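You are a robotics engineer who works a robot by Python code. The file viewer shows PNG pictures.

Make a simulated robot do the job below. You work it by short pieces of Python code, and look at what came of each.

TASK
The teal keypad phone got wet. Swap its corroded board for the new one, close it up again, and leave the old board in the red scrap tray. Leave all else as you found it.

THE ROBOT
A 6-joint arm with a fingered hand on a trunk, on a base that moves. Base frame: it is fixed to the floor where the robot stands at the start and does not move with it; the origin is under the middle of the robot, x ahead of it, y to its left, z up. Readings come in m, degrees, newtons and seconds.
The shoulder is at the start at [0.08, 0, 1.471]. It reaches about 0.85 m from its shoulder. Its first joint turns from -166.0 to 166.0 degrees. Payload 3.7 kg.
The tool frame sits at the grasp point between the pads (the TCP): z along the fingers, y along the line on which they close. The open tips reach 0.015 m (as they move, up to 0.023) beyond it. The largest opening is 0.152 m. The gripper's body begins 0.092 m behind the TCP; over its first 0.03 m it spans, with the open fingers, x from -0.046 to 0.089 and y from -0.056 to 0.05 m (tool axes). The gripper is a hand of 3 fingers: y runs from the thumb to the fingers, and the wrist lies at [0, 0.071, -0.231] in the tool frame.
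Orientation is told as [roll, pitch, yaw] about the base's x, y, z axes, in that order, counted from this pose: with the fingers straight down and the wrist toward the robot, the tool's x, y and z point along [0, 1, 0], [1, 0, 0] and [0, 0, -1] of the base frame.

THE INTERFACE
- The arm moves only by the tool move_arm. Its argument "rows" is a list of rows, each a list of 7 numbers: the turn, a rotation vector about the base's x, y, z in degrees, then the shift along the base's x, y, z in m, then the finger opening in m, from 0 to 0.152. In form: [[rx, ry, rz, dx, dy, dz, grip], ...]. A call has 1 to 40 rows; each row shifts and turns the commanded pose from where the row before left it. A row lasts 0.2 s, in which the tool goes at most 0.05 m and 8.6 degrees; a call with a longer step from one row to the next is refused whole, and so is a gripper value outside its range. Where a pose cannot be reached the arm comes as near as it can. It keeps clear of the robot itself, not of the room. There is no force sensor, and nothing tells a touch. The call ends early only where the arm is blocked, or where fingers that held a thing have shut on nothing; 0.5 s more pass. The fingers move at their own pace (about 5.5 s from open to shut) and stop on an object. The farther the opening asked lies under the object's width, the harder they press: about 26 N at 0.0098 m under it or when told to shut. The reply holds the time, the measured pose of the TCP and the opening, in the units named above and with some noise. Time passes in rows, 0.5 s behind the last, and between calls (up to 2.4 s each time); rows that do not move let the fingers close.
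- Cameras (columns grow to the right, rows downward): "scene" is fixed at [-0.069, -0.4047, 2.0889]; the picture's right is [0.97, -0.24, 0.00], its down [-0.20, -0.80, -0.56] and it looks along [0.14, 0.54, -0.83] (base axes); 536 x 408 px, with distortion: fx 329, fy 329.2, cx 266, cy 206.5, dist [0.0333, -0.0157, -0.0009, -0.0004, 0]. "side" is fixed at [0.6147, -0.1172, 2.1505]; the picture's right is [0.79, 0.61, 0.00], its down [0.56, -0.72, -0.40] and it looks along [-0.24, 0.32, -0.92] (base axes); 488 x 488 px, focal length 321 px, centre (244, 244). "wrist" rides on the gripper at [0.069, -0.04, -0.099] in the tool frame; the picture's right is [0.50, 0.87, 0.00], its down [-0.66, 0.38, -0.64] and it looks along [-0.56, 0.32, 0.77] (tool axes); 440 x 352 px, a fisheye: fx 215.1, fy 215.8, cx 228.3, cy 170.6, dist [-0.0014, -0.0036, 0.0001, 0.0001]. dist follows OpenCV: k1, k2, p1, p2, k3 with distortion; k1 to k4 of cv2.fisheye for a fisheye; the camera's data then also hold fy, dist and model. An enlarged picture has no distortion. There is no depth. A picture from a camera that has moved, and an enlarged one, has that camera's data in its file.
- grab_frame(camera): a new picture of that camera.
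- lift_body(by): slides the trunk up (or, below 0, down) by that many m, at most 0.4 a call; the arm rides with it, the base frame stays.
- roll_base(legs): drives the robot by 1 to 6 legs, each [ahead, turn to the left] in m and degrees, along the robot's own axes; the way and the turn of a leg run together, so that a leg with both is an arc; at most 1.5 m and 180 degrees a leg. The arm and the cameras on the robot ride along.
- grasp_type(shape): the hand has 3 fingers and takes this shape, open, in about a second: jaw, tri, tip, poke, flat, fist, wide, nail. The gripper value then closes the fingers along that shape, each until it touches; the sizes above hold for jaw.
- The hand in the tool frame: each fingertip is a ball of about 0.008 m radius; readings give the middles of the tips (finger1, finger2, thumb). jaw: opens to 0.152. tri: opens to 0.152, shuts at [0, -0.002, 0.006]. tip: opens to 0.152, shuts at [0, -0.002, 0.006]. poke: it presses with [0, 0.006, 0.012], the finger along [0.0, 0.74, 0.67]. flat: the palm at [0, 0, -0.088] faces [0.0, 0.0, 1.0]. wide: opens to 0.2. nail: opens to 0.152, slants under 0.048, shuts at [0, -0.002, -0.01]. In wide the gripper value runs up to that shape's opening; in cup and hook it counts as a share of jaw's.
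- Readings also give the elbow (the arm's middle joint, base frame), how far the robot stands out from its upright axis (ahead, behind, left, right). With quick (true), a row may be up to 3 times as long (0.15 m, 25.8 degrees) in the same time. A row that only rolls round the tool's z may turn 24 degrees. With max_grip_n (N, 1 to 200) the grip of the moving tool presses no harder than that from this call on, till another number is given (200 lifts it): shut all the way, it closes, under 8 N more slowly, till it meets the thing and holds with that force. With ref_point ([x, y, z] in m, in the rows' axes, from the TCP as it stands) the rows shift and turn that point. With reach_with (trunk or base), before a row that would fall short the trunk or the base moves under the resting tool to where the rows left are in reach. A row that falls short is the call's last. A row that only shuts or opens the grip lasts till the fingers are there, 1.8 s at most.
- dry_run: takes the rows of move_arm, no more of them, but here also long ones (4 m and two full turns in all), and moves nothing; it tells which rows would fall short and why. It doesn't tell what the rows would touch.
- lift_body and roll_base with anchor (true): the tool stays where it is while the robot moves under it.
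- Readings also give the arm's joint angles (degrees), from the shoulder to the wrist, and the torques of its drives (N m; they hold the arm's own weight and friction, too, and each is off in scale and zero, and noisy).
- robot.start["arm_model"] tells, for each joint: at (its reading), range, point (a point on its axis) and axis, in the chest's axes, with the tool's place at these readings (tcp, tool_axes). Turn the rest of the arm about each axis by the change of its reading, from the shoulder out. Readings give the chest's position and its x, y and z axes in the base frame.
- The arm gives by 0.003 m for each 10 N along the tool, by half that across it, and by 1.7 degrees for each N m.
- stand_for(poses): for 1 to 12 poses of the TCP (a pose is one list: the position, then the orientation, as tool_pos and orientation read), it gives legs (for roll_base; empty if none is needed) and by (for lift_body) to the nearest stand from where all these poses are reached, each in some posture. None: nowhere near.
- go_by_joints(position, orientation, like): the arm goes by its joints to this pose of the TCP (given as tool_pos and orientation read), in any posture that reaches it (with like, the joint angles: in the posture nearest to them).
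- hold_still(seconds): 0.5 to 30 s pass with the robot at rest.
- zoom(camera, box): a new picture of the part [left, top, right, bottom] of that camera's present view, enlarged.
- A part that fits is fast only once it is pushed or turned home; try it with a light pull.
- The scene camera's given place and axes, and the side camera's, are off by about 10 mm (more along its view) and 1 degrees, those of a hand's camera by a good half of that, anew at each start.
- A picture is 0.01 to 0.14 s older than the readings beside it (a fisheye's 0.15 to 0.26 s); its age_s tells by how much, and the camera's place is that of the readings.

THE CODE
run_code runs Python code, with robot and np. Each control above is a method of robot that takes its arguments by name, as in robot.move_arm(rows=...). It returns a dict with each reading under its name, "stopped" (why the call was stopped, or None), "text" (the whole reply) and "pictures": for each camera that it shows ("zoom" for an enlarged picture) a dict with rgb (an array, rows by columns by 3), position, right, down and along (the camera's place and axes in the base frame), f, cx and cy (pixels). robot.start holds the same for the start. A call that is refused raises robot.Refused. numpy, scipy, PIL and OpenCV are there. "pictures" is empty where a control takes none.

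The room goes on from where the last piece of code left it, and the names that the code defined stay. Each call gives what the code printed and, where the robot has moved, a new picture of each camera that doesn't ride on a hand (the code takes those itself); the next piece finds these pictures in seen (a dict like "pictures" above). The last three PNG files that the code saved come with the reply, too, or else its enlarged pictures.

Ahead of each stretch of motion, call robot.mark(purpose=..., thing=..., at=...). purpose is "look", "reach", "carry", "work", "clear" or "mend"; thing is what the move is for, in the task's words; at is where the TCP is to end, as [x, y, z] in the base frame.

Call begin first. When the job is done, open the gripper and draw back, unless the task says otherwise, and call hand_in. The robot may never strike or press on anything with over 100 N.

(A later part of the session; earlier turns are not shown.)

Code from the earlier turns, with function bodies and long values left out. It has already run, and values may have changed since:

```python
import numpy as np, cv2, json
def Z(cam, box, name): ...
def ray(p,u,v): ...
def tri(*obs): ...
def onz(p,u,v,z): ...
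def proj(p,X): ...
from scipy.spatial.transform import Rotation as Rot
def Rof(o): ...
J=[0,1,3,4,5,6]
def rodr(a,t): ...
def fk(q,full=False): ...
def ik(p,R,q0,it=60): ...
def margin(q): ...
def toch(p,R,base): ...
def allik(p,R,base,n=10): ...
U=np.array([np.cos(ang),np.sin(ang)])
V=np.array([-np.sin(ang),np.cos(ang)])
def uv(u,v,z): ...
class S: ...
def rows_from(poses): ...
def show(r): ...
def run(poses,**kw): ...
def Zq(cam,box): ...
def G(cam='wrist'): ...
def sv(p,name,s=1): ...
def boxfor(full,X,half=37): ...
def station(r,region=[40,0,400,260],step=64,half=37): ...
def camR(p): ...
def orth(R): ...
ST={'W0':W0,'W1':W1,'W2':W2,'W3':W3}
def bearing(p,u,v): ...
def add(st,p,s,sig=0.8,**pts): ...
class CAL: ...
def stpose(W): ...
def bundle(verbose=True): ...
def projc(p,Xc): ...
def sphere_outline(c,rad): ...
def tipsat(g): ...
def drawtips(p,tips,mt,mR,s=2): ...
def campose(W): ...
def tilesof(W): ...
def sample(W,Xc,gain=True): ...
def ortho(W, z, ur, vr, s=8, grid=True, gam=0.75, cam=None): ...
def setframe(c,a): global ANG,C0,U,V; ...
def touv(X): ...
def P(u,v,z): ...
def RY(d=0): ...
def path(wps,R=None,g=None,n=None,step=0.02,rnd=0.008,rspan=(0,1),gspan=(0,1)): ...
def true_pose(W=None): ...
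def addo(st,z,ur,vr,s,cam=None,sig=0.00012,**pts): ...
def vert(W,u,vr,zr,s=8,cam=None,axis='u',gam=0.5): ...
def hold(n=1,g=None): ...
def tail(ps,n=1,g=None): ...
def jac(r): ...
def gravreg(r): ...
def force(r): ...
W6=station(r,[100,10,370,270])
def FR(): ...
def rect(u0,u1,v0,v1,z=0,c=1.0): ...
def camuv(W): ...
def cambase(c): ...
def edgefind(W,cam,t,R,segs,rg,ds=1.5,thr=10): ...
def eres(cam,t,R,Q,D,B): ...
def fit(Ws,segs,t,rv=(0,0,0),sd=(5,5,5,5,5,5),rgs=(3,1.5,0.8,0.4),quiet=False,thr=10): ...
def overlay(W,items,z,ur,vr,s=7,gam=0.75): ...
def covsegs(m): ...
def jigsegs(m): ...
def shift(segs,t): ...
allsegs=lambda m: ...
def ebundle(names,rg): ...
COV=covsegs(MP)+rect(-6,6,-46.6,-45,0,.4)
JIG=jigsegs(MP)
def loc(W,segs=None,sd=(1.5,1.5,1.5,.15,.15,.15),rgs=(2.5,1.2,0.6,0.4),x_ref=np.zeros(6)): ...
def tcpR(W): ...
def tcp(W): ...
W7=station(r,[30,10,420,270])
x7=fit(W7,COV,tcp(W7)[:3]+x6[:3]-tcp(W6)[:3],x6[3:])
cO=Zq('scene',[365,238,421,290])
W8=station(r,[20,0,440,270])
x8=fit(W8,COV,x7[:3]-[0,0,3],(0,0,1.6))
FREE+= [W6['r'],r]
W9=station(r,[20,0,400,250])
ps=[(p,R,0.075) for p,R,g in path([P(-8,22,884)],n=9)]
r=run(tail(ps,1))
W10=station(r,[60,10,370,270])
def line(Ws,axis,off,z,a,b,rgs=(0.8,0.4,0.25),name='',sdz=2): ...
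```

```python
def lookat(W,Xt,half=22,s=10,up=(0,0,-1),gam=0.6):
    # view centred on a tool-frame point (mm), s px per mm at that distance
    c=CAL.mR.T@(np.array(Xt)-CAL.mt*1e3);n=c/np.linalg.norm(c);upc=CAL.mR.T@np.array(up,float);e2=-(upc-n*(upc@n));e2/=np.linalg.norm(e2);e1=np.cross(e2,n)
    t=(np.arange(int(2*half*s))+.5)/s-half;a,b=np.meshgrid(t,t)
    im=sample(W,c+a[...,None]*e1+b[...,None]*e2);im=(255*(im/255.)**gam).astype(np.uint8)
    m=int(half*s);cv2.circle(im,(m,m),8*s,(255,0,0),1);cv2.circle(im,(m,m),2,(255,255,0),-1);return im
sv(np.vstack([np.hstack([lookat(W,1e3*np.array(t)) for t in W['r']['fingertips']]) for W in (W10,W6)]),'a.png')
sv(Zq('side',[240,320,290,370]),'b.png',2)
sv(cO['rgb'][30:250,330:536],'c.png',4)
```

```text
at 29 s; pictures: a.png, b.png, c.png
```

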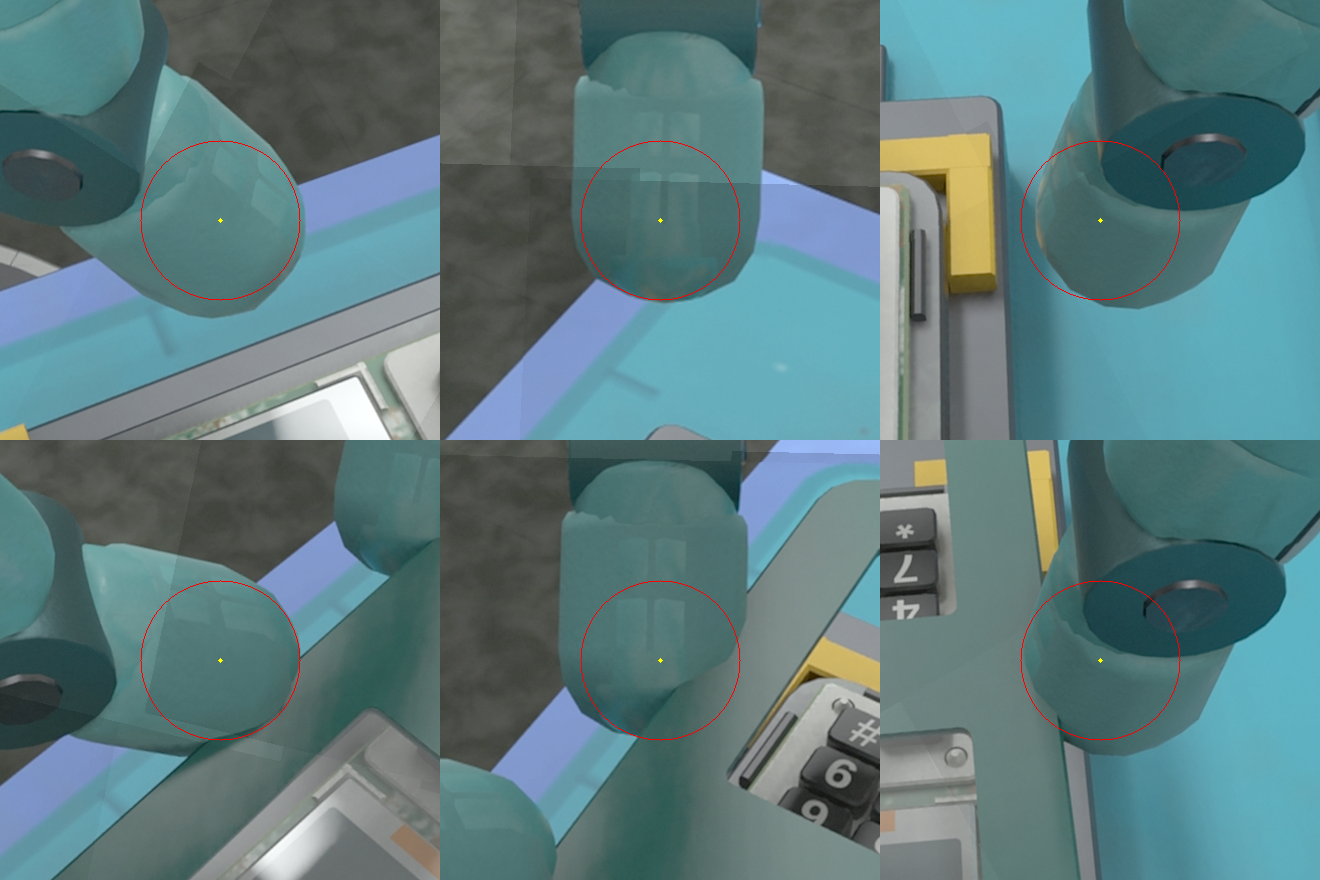

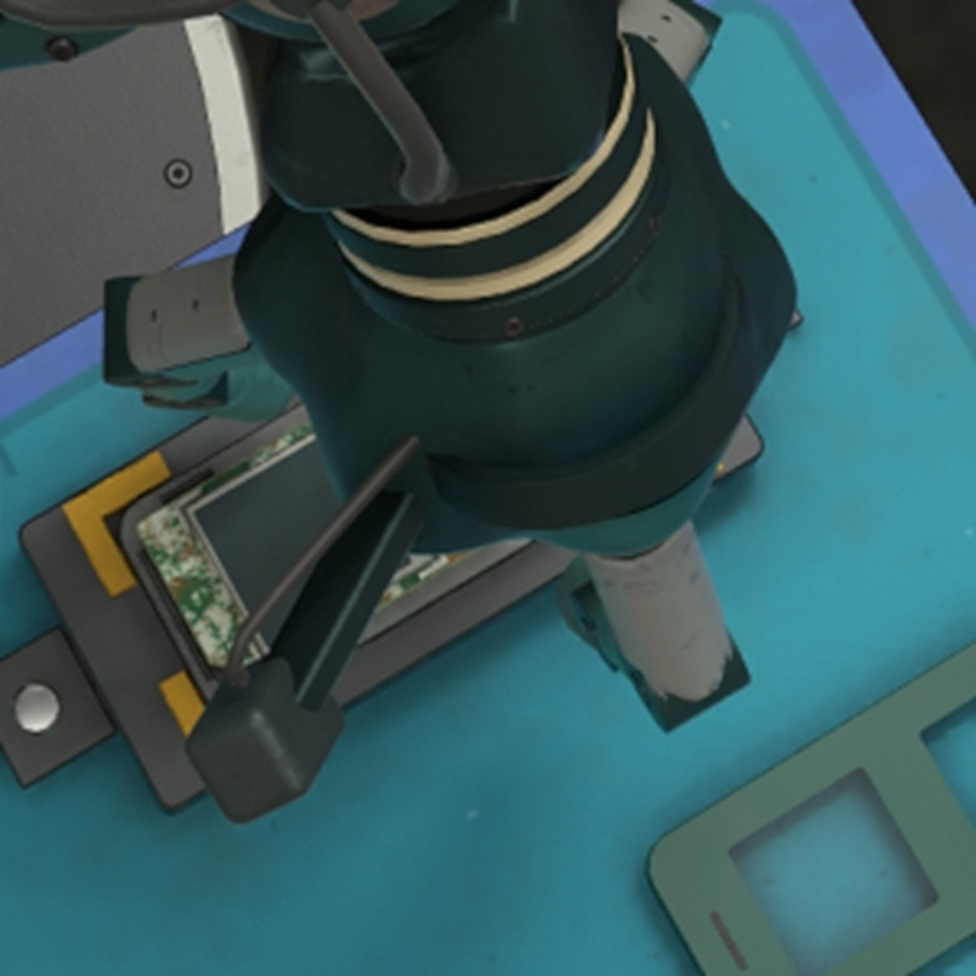

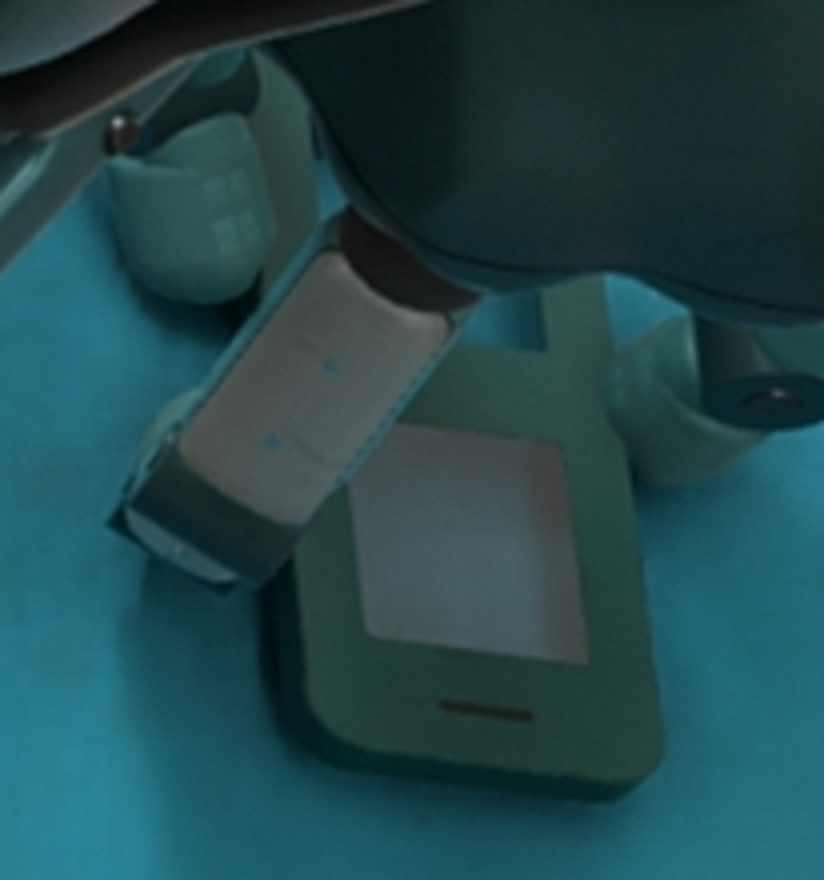

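```python
def reach(u,v,z,d,cz=1.4003):
    q,e=ik(*toch(P(u,v,z),RY(d),[0.2628,-0.0332,-14.6,cz]),[-30,20,0,80,-30,-80,-120],80);return (np.round(q[J]).astype(int).tolist(),int(margin(q))) if e<1e-3 else ('no',round(e,3))
for d in (30,0,-30,-60,-90):
    print(d,[reach(u,v,z,d) for u,v,z in [(0,-20,855),(0,-20,890),(205,42,840),(205,90,840),(205,60,880)]])
print([ (d,reach(237,-72,840,d),reach(237,-72,885,d)) for d in (-60,-75,-90,-105,-120)])
robot.mark(purpose='reach',thing='keypad',at=P(0,28,856).tolist())
r=run(tail(path([P(-3,26,879)],RY(-30),0.059,n=6),2));FREE.append(r)
W11=station(r,[100,10,370,270]);ST['W11']=W11;loc(W11)
sv(W11['full'],'b.png',2)
sv(np.vstack([np.hstack([lookat(W,1e3*np.array(t)) for t in W['r']['fingertips']]) for W in (W11,)]),'a.png')
```

```text
30 [([-38, -25, 125, -12, -61, -162], 10), ([-38, -24, 132, -11, -69, -163], 8), ('no', np.float64(0.05)), ('no', np.float64(0.009)), ('no', np.float64(0.035))]
0 [([-48, -21, 122, -33, -79, -123], 24), ([-48, -20, 129, -33, -85, -128], 17), ([-26, 11, 86, -24, -65, -141], 30), ([-32, 16, 78, -27, -65, -135], 37), ([-29, 13, 92, -24, -73, -143], 29)]
-30 [([-52, -15, 118, -41, -100, -98], 15), ([-52, -14, 125, -42, -106, -104], 9), ([-30, 16, 79, -37, -80, -110], 34), ([-35, 22, 69, -39, -81, -104], 34), ([-32, 19, 84, -37, -87, -113], 27)]
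-60 [('no', np.float64(0.021)), ('no', np.float64(0.062)), ([-30, 23, 68, -40, -96, -84], 18), ([-35, 30, 56, -39, -95, -77], 19), ([-32, 25, 73, -40, -103, -88], 11)]
-90 [('no', np.float64(0.137)), ('no', np.float64(0.202)), ([-29, 31, 55, -33, -109, -58], 5), ([-33, 40, 38, -30, -105, -49], 10), ('no', np.float64(0.01))]
[(-60, ([-15, 17, 77, -40, -89, -98], 26), ([-15, 18, 87, -40, -96, -105], 18)), (-75, ([-15, 21, 72, -40, -97, -86], 18), ([-15, 21, 82, -41, -104, -92], 10)), (-90, ([-14, 24, 66, -38, -104, -73], 10), ([-14, 24, 76, -40, -112, -80], 2)), (-105, ([-13, 28, 60, -34, -110, -60], 4), ('no', np.float64(0.026))), (-120, ([-11, 31, 54, -28, -115, -46], 0), ('no', np.float64(0.068)))]
stopped None
clock 31.1
tool_pos [0.5631, 0.0592, 0.8773]
orientation [-0.4, -0.1, 127.1]
grip_width 0.0594
fingertips [[0.0308, 0.0181, -0.0025], [-0.0315, 0.0181, -0.002], [-0.0011, -0.0359, -0.0018]]
joint angles [-57.7, -8.0, 0.0, 116.7, -42.1, -107.8, -97.7]
joint torques [-0.25, 2.78, -0.85, 4.02, -0.73, 0.06, -0.1]
robot x, y, heading [0.2622, -0.0358, -14.6]
chest position [0.263, -0.0331, 1.4008]
cmd [0.5646 0.0596 0.879 ] err mm [-1.4679 -0.3965 -1.7   ]
fit [ -3.65  27.06 878.49  -0.1   -0.03   0.08] sd [0.11 0.08 0.11 0.08 0.14 0.04] n 110 in 0.95 med 0.026
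  reading [ -3.69  26.37 878.25] true tcp [ -3.73  25.67 878.     0.39   0.17 -30.03] cmd [ -3.  26. 879.]
at 31 s; pictures: scene, side, b.png, a.png
```

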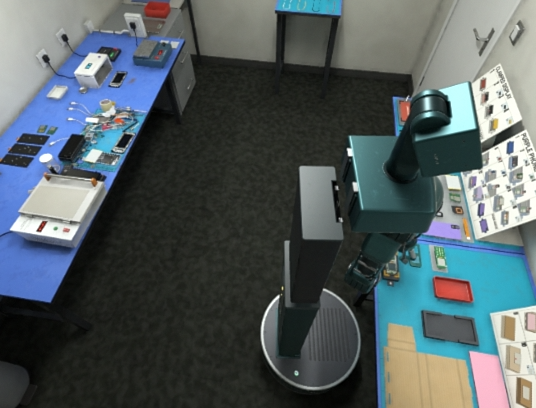

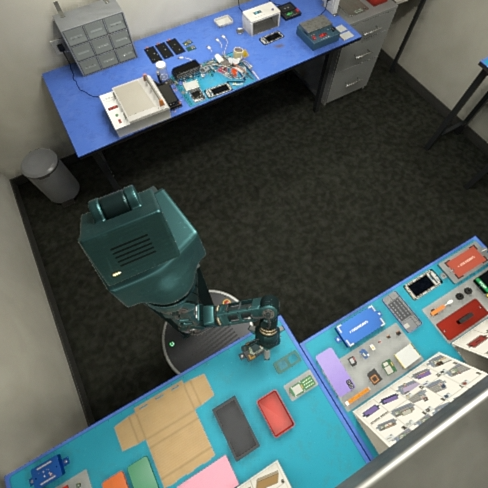

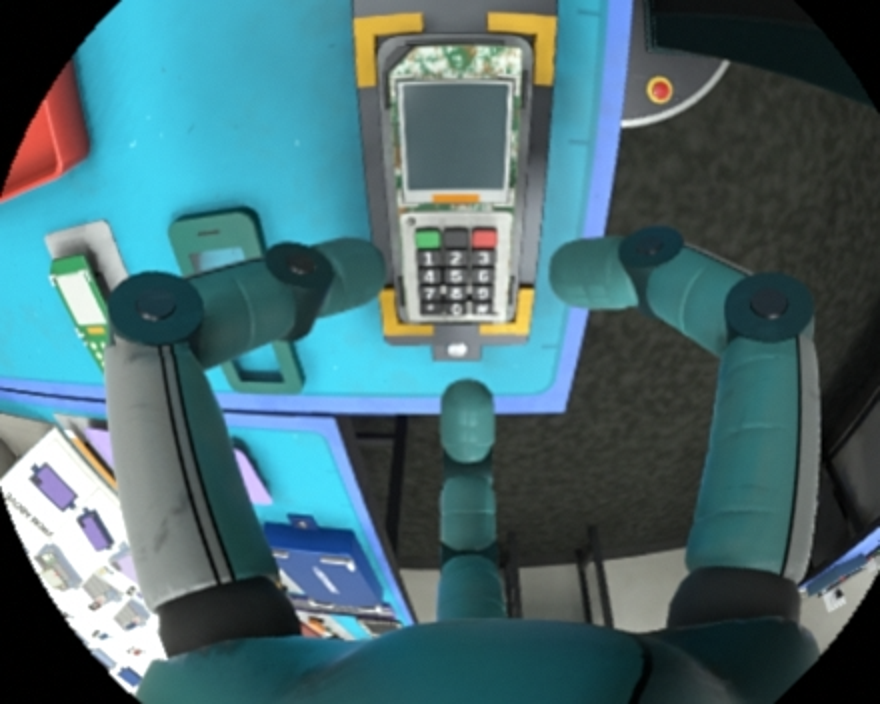

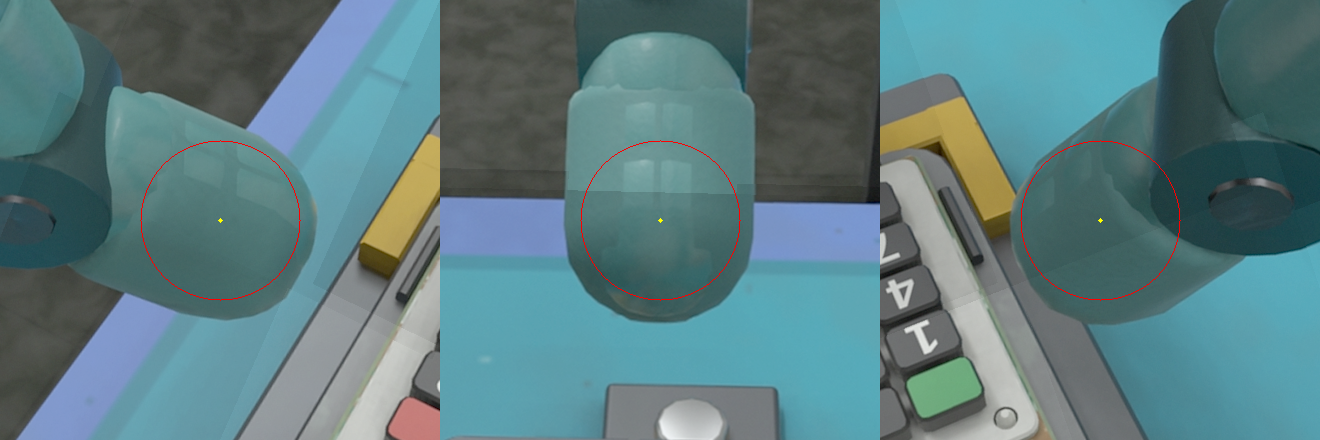

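```python
r=run(tail(path([P(0,28,864)],RY(-30),0.047,n=4),2));FREE.append(r)
W12=station(r,[100,10,370,270]);ST['W12']=W12;loc(W12)
sv(W12['full'],'b.png',2)
sv(np.vstack([np.hstack([lookat(W,1e3*np.array(t)) for t in W['r']['fingertips']]) for W in (W12,)]),'a.png')
sv(Zq('scene',[365,232,421,284]),'c.png',2)
```

```text
stopped None
clock 32.7
tool_pos [0.5683, 0.0599, 0.8623]
orientation [-0.4, -0.1, 127.2]
grip_width 0.0477
fingertips [[0.0267, 0.0152, -0.0104], [-0.0273, 0.0156, -0.0094], [-0.0001, -0.0309, -0.0095]]
joint angles [-57.2, -7.8, 0.0, 113.1, -41.4, -104.9, -95.9]
joint torques [-0.23, 2.83, -0.71, 3.9, -0.72, 0.01, -0.08]
robot x, y, heading [0.2622, -0.0358, -14.6]
chest position [0.2629, -0.0332, 1.4008]
cmd [0.5681 0.0603 0.864 ] err mm [ 0.1915 -0.3775 -1.7   ]
fit [  1.08  29.48 861.62  -0.02  -0.02   0.07] sd [0.08 0.09 0.1  0.07 0.14 0.04] n 101 in 0.83 med 0.021
  reading [  0.69  28.99 862.15] true tcp [  0.3   28.51 862.68   0.33   0.1  -29.96] cmd [  0.  28. 864.]
at 33 s; pictures: scene, side, b.png, a.png, c.png
```

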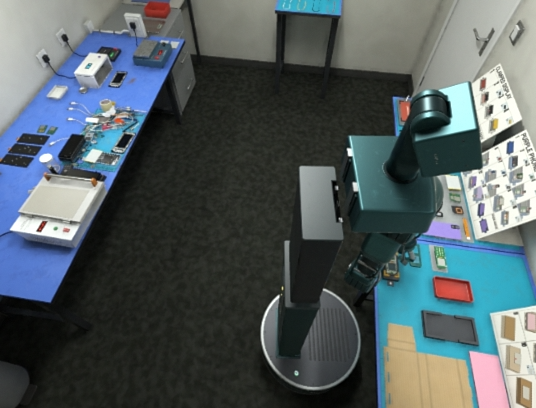

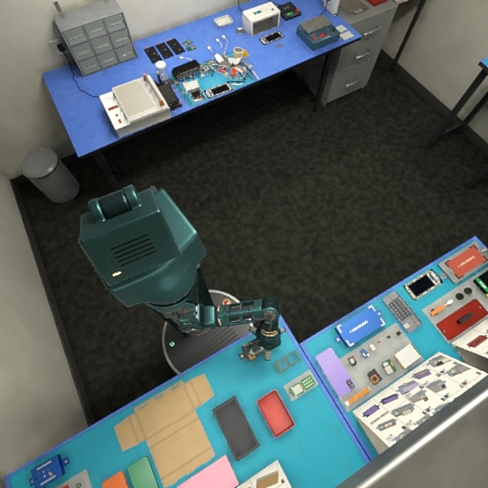

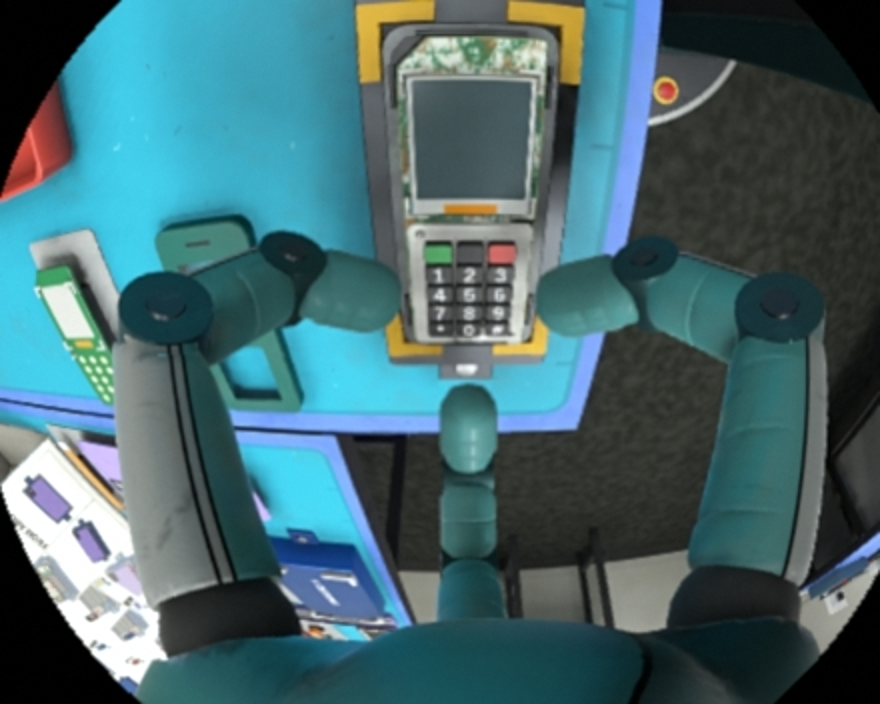

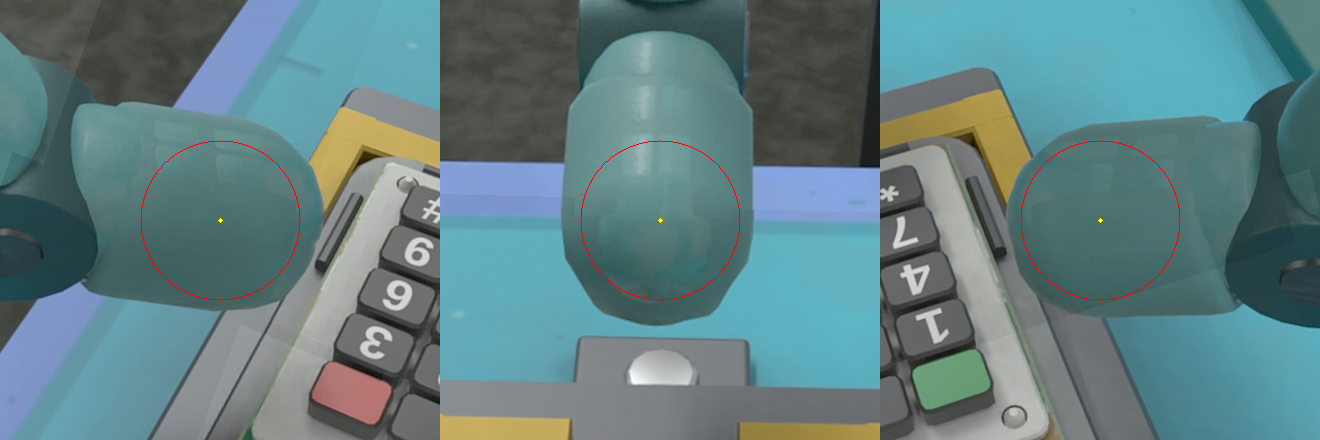

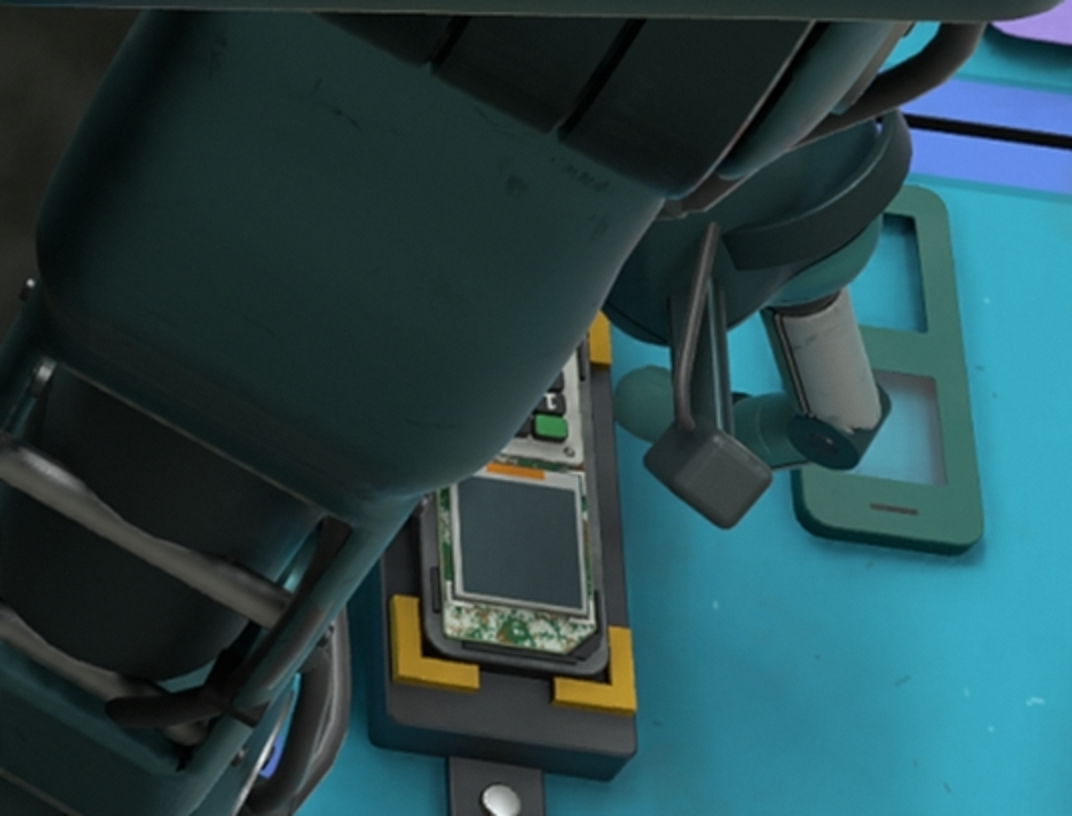

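```python
ER=[np.array([.866,.5,0]),np.array([-.866,.5,0]),np.array([0,-1.,0])];EZ=np.array([0,0,1.])
CM=CAL.mt*1e3
def discpos(W,k,uv,off=9.6):
    d=CAL.mR@bearing(W['full'],uv[0]/2,uv[1]/2);n=np.cross(EZ,ER[k]);n*=np.sign(n@CM);X=CM+d*(off-CM@n)/(d@n);return np.array([X@ER[k],X[2]])
DISC={'W0':((746,205),(183,207)),'W1':((703,220),(259,234)),'W4':((688,229),(274,241)),'W5':((607,256),(293,250)),'W6':((587,264),(286,247)),'W10':((661,234),(285,246)),'W11':((650,246),(298,264)),'W12':((645,257),(293,254))}
SL={}
for n,(a,b) in DISC.items():
    W=ST[n]
    for k,uvp in ((0,a),(2,b)):
        j=discpos(W,k,uvp);t=1e3*np.array(W['r']['fingertips'][k]);t=np.array([t@ER[k],t[2]]);d=t-j;SL[n,k]=np.arctan2(-d[0],d[1])
        print(n,k,'joint',np.round(j,1),'tip',np.round(t,1),'len',round(np.linalg.norm(d),1),'slant',round(np.degrees(SL[n,k]),1))
sv(np.vstack([np.hstack([lookat(ST[n],1e3*np.array(ST[n]['r']['fingertips'][k]),15,8) for n in ('W0','W1','W4','W10','W11','W12')]) for k in (0,1,2)]),'a.png')
```

```text
W0 0 joint [ 80.2 -17.5] tip [84.1  6.1] len 23.9 slant -9.3
W0 2 joint [ 80.8 -19.9] tip [83.4  5.5] len 25.6 slant -5.8
W1 0 joint [ 68.3 -16. ] tip [57.7  5.6] len 24.0 slant 26.1
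W1 2 joint [ 61.1 -17.7] tip [57.7  6.2] len 24.1 slant 8.2
W4 0 joint [ 63.5 -16.8] tip [52.2  6.4] len 25.8 slant 26.0
W4 2 joint [ 57.2 -17.9] tip [50.2  5.8] len 24.7 slant 16.4
W5 0 joint [ 42.9 -13.2] tip [24.5  4. ] len 25.2 slant 46.8
W5 2 joint [ 52.2 -18.1] tip [45.   5.9] len 25.0 slant 16.7
W6 0 joint [ 37.6 -12.8] tip [17.6  2.3] len 25.0 slant 52.8
W6 2 joint [ 54.  -18.1] tip [47.5  5.2] len 24.2 slant 15.5
W10 0 joint [ 57.3 -14.1] tip [43.7  6. ] len 24.3 slant 34.0
W10 2 joint [ 54.3 -17.9] tip [46.1  6.2] len 25.5 slant 18.8
W11 0 joint [ 53.1 -16.8] tip [35.7 -2.5] len 22.5 slant 50.6
W11 2 joint [ 49.5 -22.3] tip [35.9 -1.8] len 24.6 slant 33.6
W12 0 joint [ 50.5 -19.9] tip [ 30.7 -10.4] len 22.0 slant 64.3
W12 2 joint [ 51.7 -19.6] tip [30.9 -9.5] len 23.1 slant 64.2
at 33 s; pictures: a.png
```

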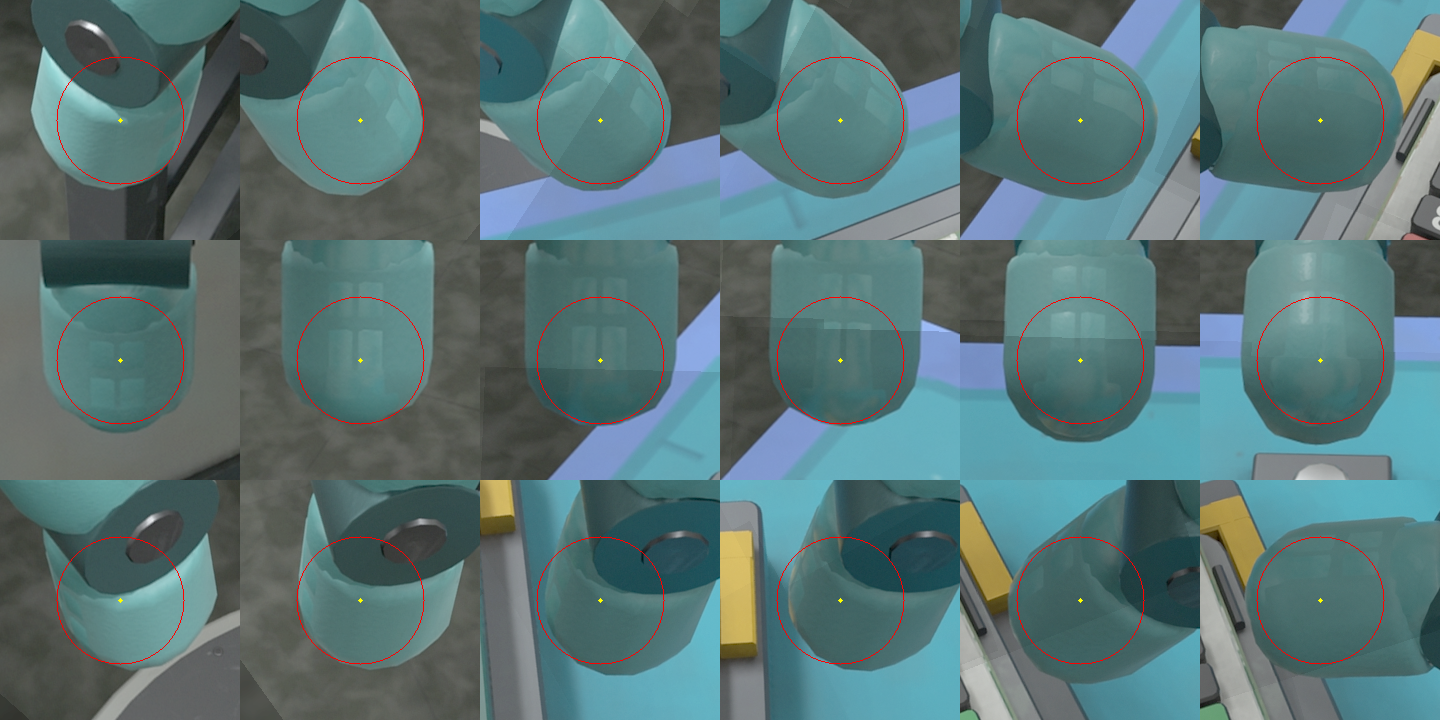

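```python
def RT(d,tu=0,tv=0): return Rot.from_rotvec(np.radians(tu)*np.r_[U,0]+np.radians(tv)*np.r_[V,0]).as_matrix()@RY(d)
def tipsuv(W):
    p,R=tcpR(W);return np.round(p+1e3*np.array(W['r']['fingertips'])@R.T,1)
def snap(r,name,region=[120,10,350,260],do_loc=True):
    W=station(r,region);ST[name]=W;W['cmd']=(touv(S.p),S.R.copy())
    if do_loc: loc(W)
    print('force',force(r),'\ntips',tipsuv(W).tolist());return W
r=run(tail(path([P(-0.3,40.3,858),P(-0.3,40.3,851.8)],RT(-30,2.7),0.047,n=5,rnd=0.003),2,0.0),max_grip_n=8)
W13=snap(r,'W13')
sv(W13['full'],'a.png',2);sv(lookat(W13,(5,-3,-3),40,12),'b.png')
```

```text
stopped None
clock 36.7
tool_pos [0.5732, 0.072, 0.8501]
orientation [-2.5, -1.2, 127.3]
grip_width 0.0182
fingertips [[0.0208, 0.0125, -0.0098], [0.0004, -0.0004, -0.0151], [0.0005, -0.0231, -0.0095]]
joint angles [-57.5, -7.5, 0.0, 110.6, -39.8, -101.8, -92.4]
joint torques [-0.48, 3.51, -0.7, 3.64, -0.57, -0.08, -0.11]
robot x, y, heading [0.2622, -0.0358, -14.6]
chest position [0.2628, -0.0332, 1.4009]
cmd [0.5726 0.0717 0.8518] err mm [ 0.6009  0.2676 -1.7   ]
fit [  0.98  41.48 850.23   0.01  -0.03  -0.  ] sd [0.13 0.13 0.16 0.11 0.14 0.09] n 30 in 0.97 med 0.019
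  reading [  0.88  41.4  850.49] true tcp [  0.78  41.32 850.74   2.42   1.23 -29.93] cmd [ -0.3  40.3 851.8]
force (array([-0.5,  0.5, -0.6]), array([-0.1 ,  0.  , -0.02])) 
tips [[-20.5, 29.1, 859.9], [0.9, 40.1, 865.8], [20.5, 28.9, 859.7]]
at 37 s; pictures: scene, side, a.png, b.png
```

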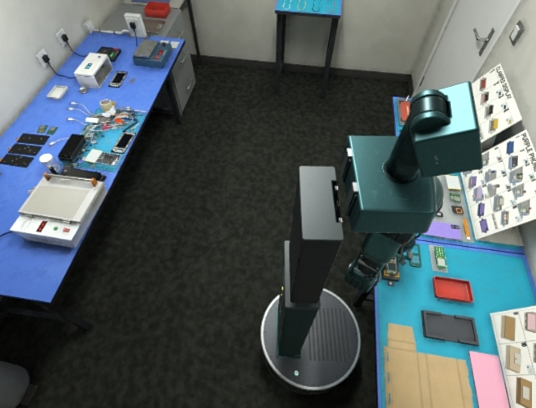

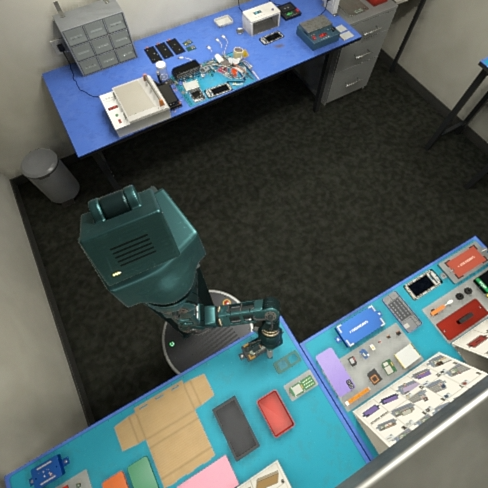

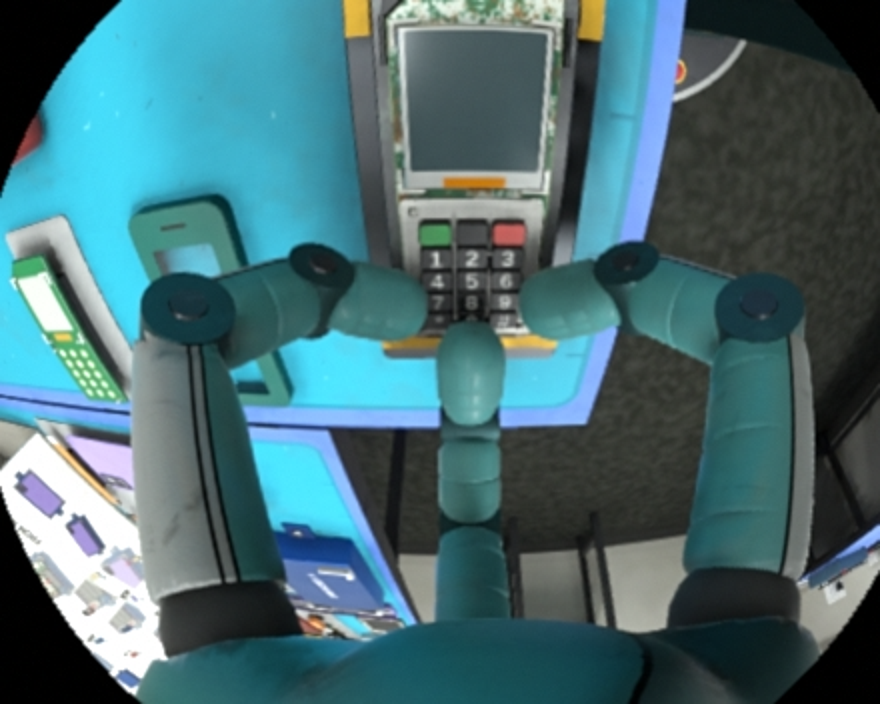

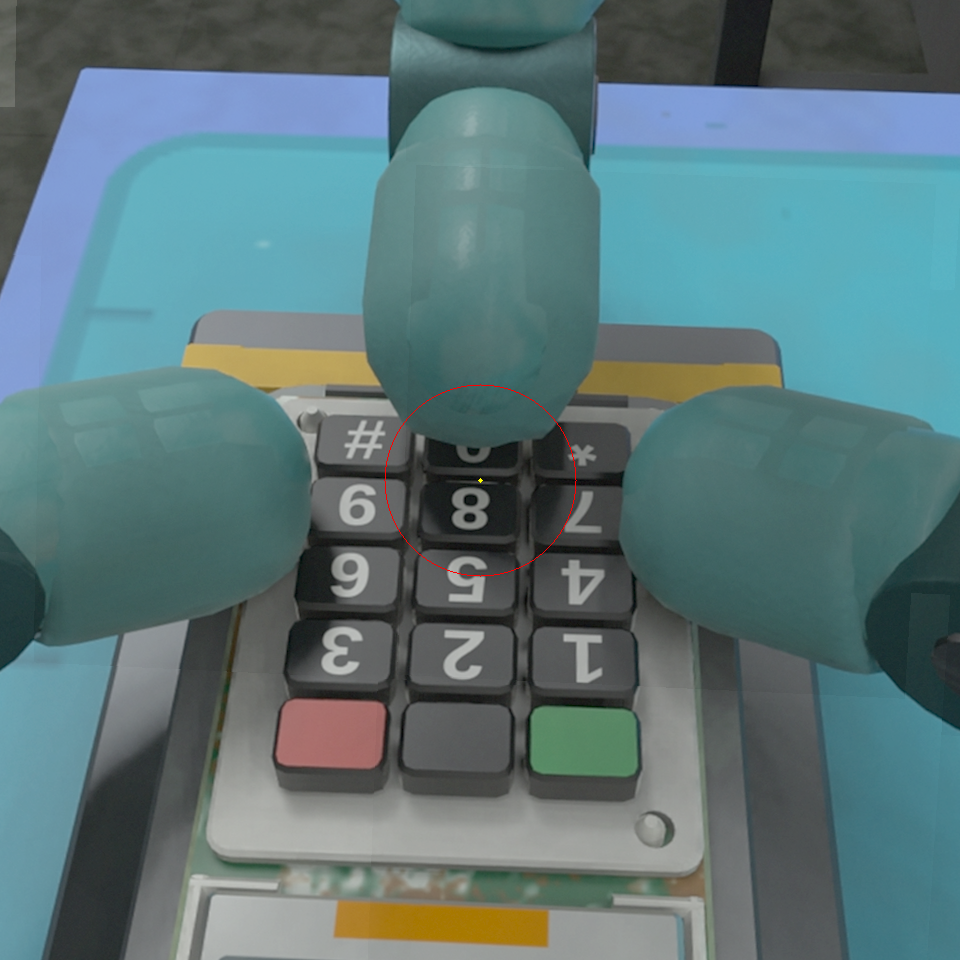

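```python
def refine(Ws,segs,x=np.zeros(6),rg=0.5):
    R=Rot.from_rotvec(np.radians(x[3:])).as_matrix();out=[]
    for a,b in segs:
        a=np.array(a,float);b=np.array(b,float);d=(b-a)/np.linalg.norm(b-a);n=np.array([-d[1],d[0],0]);o=[]
        for W in Ws:
            c=camuv(W);Q,D,B,I=edgefind(W,c,x[:3],R,[(a,b)],rg,ds=0.7,thr=5)
            if len(Q):e0=eres(c,x[:3],R,Q,D,B);e1=eres(c,x[:3],R,Q+n,D,B);o+=list(-e0/(e1-e0))
        m=np.median(o) if o else 0;out.append((a+m*n,b+m*n))
    return out
def pr(segs):print([tuple(np.round(np.r_[a,b[:2]],2).tolist()) for a,b in segs])
Wv=[W7,W8,W9,W10,W11,W12]
line([W7,W8,W9,W10,W12],'u',15.0,851.6,-36,-15,name='glass+');line([W9,W10,W12],'u',-15.0,851.6,-36,-15,name='glass-')
line([W7,W10,W11,W12],'u',13.1,853.6,9.5,13.3,name='green+');line([W7,W10,W11,W12],'u',17.9,850,6,12,name='base+')
sv(np.hstack([overlay(W12,[],z,(-24,24),(-54,54),10) for z in (853.6,851.6,850)]),'b.png')
robot.mark(purpose='carry',thing='keypad',at=P(-0.3,40.3,876).tolist())
r=run(tail([(P(-0.3,40.3,z),S.R,0.0) for z in (853.5,856.5,861,868,876)],1));FREE.append(r)
W14=snap(r,'W14',[10,10,350,260])
sv(W14['full'],'a.png',2)
```

```text
glass+ u 14.88 z 851.21
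glass- u -15.1 z 851.04
green+ u 13.25 z 853.53
base+ u 18.08 z 849.35
stopped None
clock 38.1
tool_pos [0.5733, 0.0711, 0.8756]
orientation [-2.5, -1.2, 127.3]
grip_width 0.0178
fingertips [[0.0208, 0.0125, -0.0098], [0.0004, -0.0004, -0.0151], [0.0005, -0.0231, -0.0095]]
joint angles [-57.4, -7.2, 0.0, 115.5, -40.6, -105.7, -95.9]
joint torques [-0.41, 3.84, -0.9, 3.94, -0.73, -0.03, -0.11]
robot x, y, heading [0.2622, -0.0358, -14.6]
chest position [0.2629, -0.033, 1.4008]
cmd [0.5726 0.0717 0.876 ] err mm [ 0.7009 -0.6324 -0.4   ]
fit [ -1.91  39.09 876.08   0.01   0.    -0.09] sd [0.19 0.18 0.3  0.15 0.15 0.09] n 38 in 0.71 med 0.037
  reading [ -1.38  39.99 875.79] true tcp [ -0.85  40.88 875.5    2.47   1.15 -29.82] cmd [ -0.3  40.3 876. ]
force (array([-0.2,  0.3,  0.8]), array([-0.09, -0.  , -0.02])) 
tips [[-22.1, 28.6, 884.6], [-0.8, 39.6, 890.6], [18.9, 28.5, 884.5]]
at 38 s; pictures: scene, side, b.png, a.png
```

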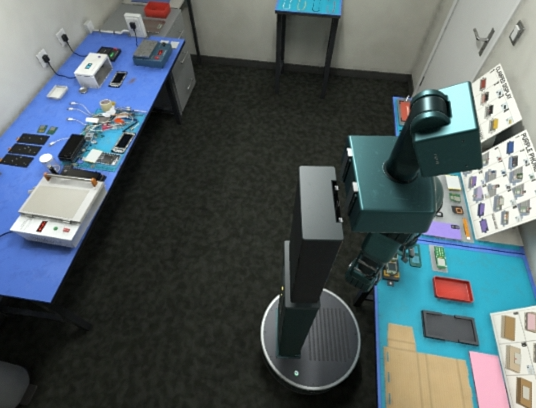

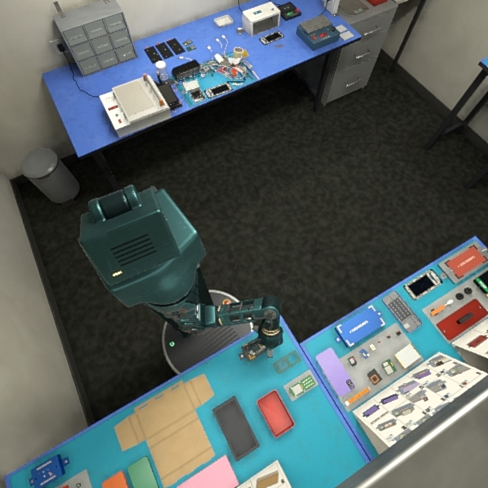

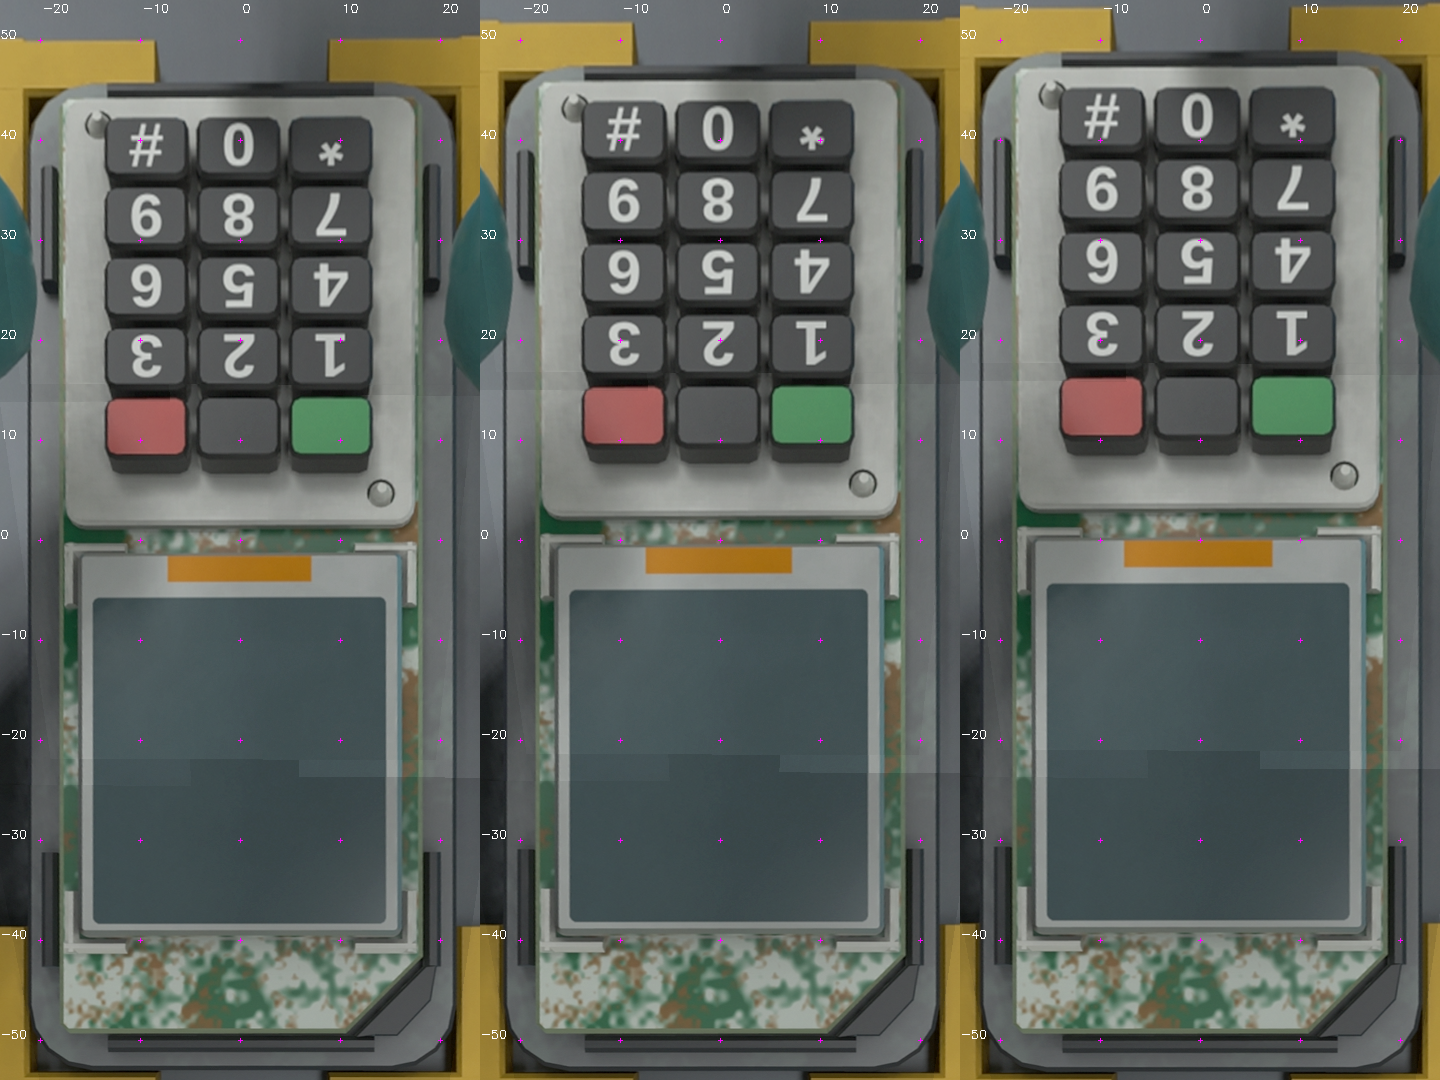

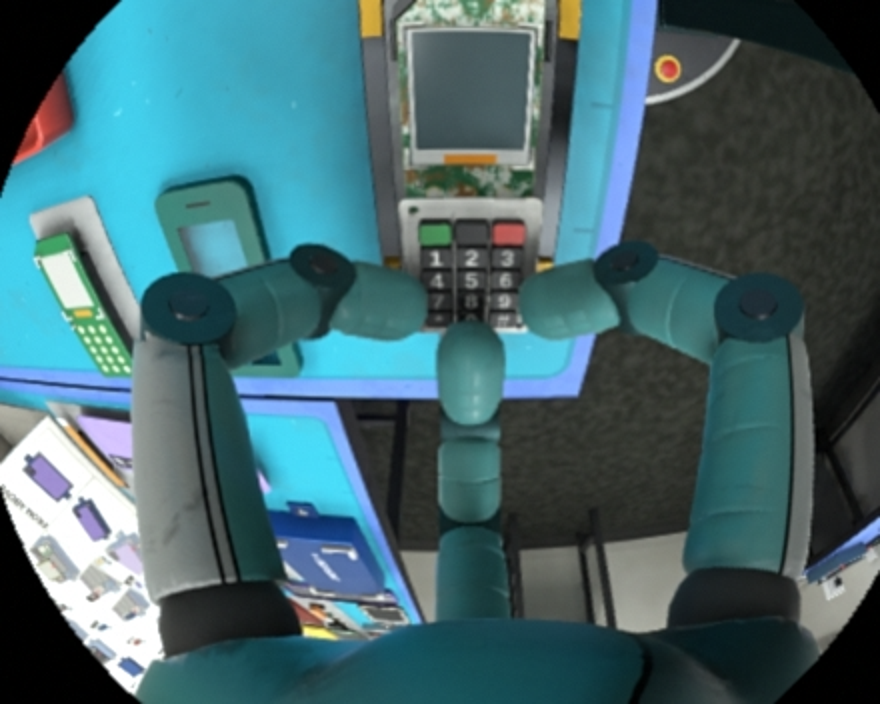

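```python
for nm,ax,off,a,b,Ws in [('b+','u',18.8,-28,-8,[W7,W9,W10]),('b-','u',-18.8,-28,-8,[W10,W12,W13])]:line(Ws,ax,off,848.4,a,b,name=nm,rgs=(0.4,0.25))
ZB=848.3;X0=np.array([0,-0.2,ZB,0,0,0.])
KEY=rect(5.25,13.25,8.8,14.45,5.2,1)+rect(-13.25,-5.25,8.8,14.45,5.2,1)+[((-16,3.9,1.1),(16,3.9,1.1)),((18.05,7,1.1),(18.05,20,1.1)),((-18.05,7,1.1),(-18.05,20,1.1)),((-16,48,1.1),(-8,48,1.1)),((8,48,1.1),(16,48,1.1))]
for k in (1,2,4):
    for s_ in (-1,1):KEY+=[((s_*13.35,9.8+7.05*k,5.0),(s_*13.35,13.4+7.05*k,5.0))]
KEY+=[((s_*6.5,42.7,5.0),(s_*12,42.7,5.0)) for s_ in (-1,1)]
xk=fit([W11,W12],KEY,X0[:3],sd=(1,.01,.01,.01,.01,1),rgs=(.6,.4));KEY=refine([W11,W12],KEY,xk);pr(KEY)
DSP=rect(-15,15,-37.8,-4.5,2.8,1)+[((-7.35,-2.4,2.8),(-7.35,-.7,2.8)),((7.35,-2.4,2.8),(7.35,-.7,2.8)),((-6.8,-2.85,2.8),(6.8,-2.85,2.8)),((-6.8,-.2,2.8),(6.8,-.2,2.8))]
xd=fit([W10,W11,W12],DSP,X0[:3],sd=(1,.01,.01,.01,.01,1),rgs=(.6,.4));DSP=refine([W10,W11,W12],DSP,xd);pr(DSP)
JD=JIG+shift(DSP,xd[:3])
for W in (W13,W14):loc(W,JD)
x13=fit(W13,KEY,X0[:3],rgs=(1,.6,.4));x14=fit(W14,KEY,X0[:3]+tcp(W14)[:3]-tcp(W13)[:3],rgs=(1.5,.8,.4))
BOUT=[((-18.8,-47,0),(-18.8,47,0)),((18.8,-34,0),(18.8,-6,0)),((18.8,5,0),(18.8,47,0)),((-17,48.9,0),(17,48.9,0)),((-17,-48.9,0),(10,-48.9,0))]
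xb=fit([W7,W8,W9],BOUT,(206,63,833.5),sd=(3,3,2,.01,.01,2),rgs=(2,1,.5,.3))
sv(np.hstack([overlay(W,[(BOUT,xb)],xb[2],(180,232),(5,122),8) for W in (W7,W9,W12)]),'a.png')
```

```text
b+ u 18.67 z 848.31
b- u -19.05 z 847.07
fit [ -0.04  -0.2  848.3    0.    -0.     0.15] sd [0.06 0.01 0.01 0.01 0.01 0.15] n 220 in 0.77 med 0.089
[(6.25, 8.84, 5.2, 12.25, 8.84), (6.25, 14.36, 5.2, 12.25, 14.36), (5.33, 9.8, 5.2, 5.33, 13.45), (13.35, 9.8, 5.2, 13.35, 13.45), (-12.25, 8.83, 5.2, -6.25, 8.83), (-12.25, 14.36, 5.2, -6.25, 14.36), (-13.44, 9.8, 5.2, -13.44, 13.45), (-5.44, 9.8, 5.2, -5.44, 13.45), (-16.0, 3.54, 1.1, 16.0, 3.54), (18.13, 7.0, 1.1, 18.13, 20.0), (-18.17, 7.0, 1.1, -18.17, 20.0), (-16.0, 48.0, 1.1, -8.0, 48.0), (8.0, 48.02, 1.1, 16.0, 48.02), (-13.44, 16.85, 5.0, -13.44, 20.45), (13.39, 16.85, 5.0, 13.39, 20.45), (-13.42, 23.9, 5.0, -13.42, 27.5), (13.4, 23.9, 5.0, 13.4, 27.5), (-13.38, 38.0, 5.0, -13.38, 41.6), (13.43, 38.0, 5.0, 13.43, 41.6), (-6.5, 42.63, 5.0, -12.0, 42.63), (6.5, 42.66, 5.0, 12.0, 42.66)]
fit [ -0.09  -0.21 848.3    0.     0.     0.01] sd [0.05 0.01 0.01 0.01 0.01 0.13] n 312 in 0.81 med 0.087
[(-14.0, -38.01, 2.8, 14.0, -38.01), (-14.0, -4.64, 2.8, 14.0, -4.64), (-14.98, -36.8, 2.8, -14.98, -5.5), (14.97, -36.8, 2.8, 14.97, -5.5), (-7.3, -2.4, 2.8, -7.3, -0.7), (7.33, -2.4, 2.8, 7.33, -0.7), (-6.8, -3.01, 2.8, 6.8, -3.01), (-6.8, -0.39, 2.8, 6.8, -0.39)]
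fit [  1.1   41.59 850.17  -0.03   0.01   0.03] sd [0.09 0.05 0.13 0.1  0.13 0.08] n 134 in 0.99 med 0.023
  reading [  0.88  41.4  850.49] true tcp [  0.66  41.2  850.81   2.47   1.21 -29.96] cmd [ -0.3  40.3 876. ]
fit [ -2.9   39.56 880.53  -0.01   0.04  -0.02] sd [0.11 0.08 0.2  0.12 0.13 0.06] n 147 in 0.97 med 0.045
  reading [ -1.38  39.99 875.79] true tcp [  0.15  40.41 871.06   2.5    1.12 -29.9 ] cmd [ -0.3  40.3 876. ]
fit [  0.47  -0.31 848.11  -0.08   0.08   0.79] sd [0.08 0.15 0.3  0.26 0.49 0.25] n 110 in 0.95 med 0.019
fit [  0.01  -1.2  868.37  -0.67   0.51   0.73] sd [0.08 0.16 0.31 0.25 0.47 0.24] n 110 in 0.82 med 0.019
fit [204.82  62.08 835.07  -0.    -0.    -0.14] sd [0.08 0.05 0.11 0.01 0.01 0.05] n 429 in 0.87 med 0.071
at 38 s; pictures: a.png
```

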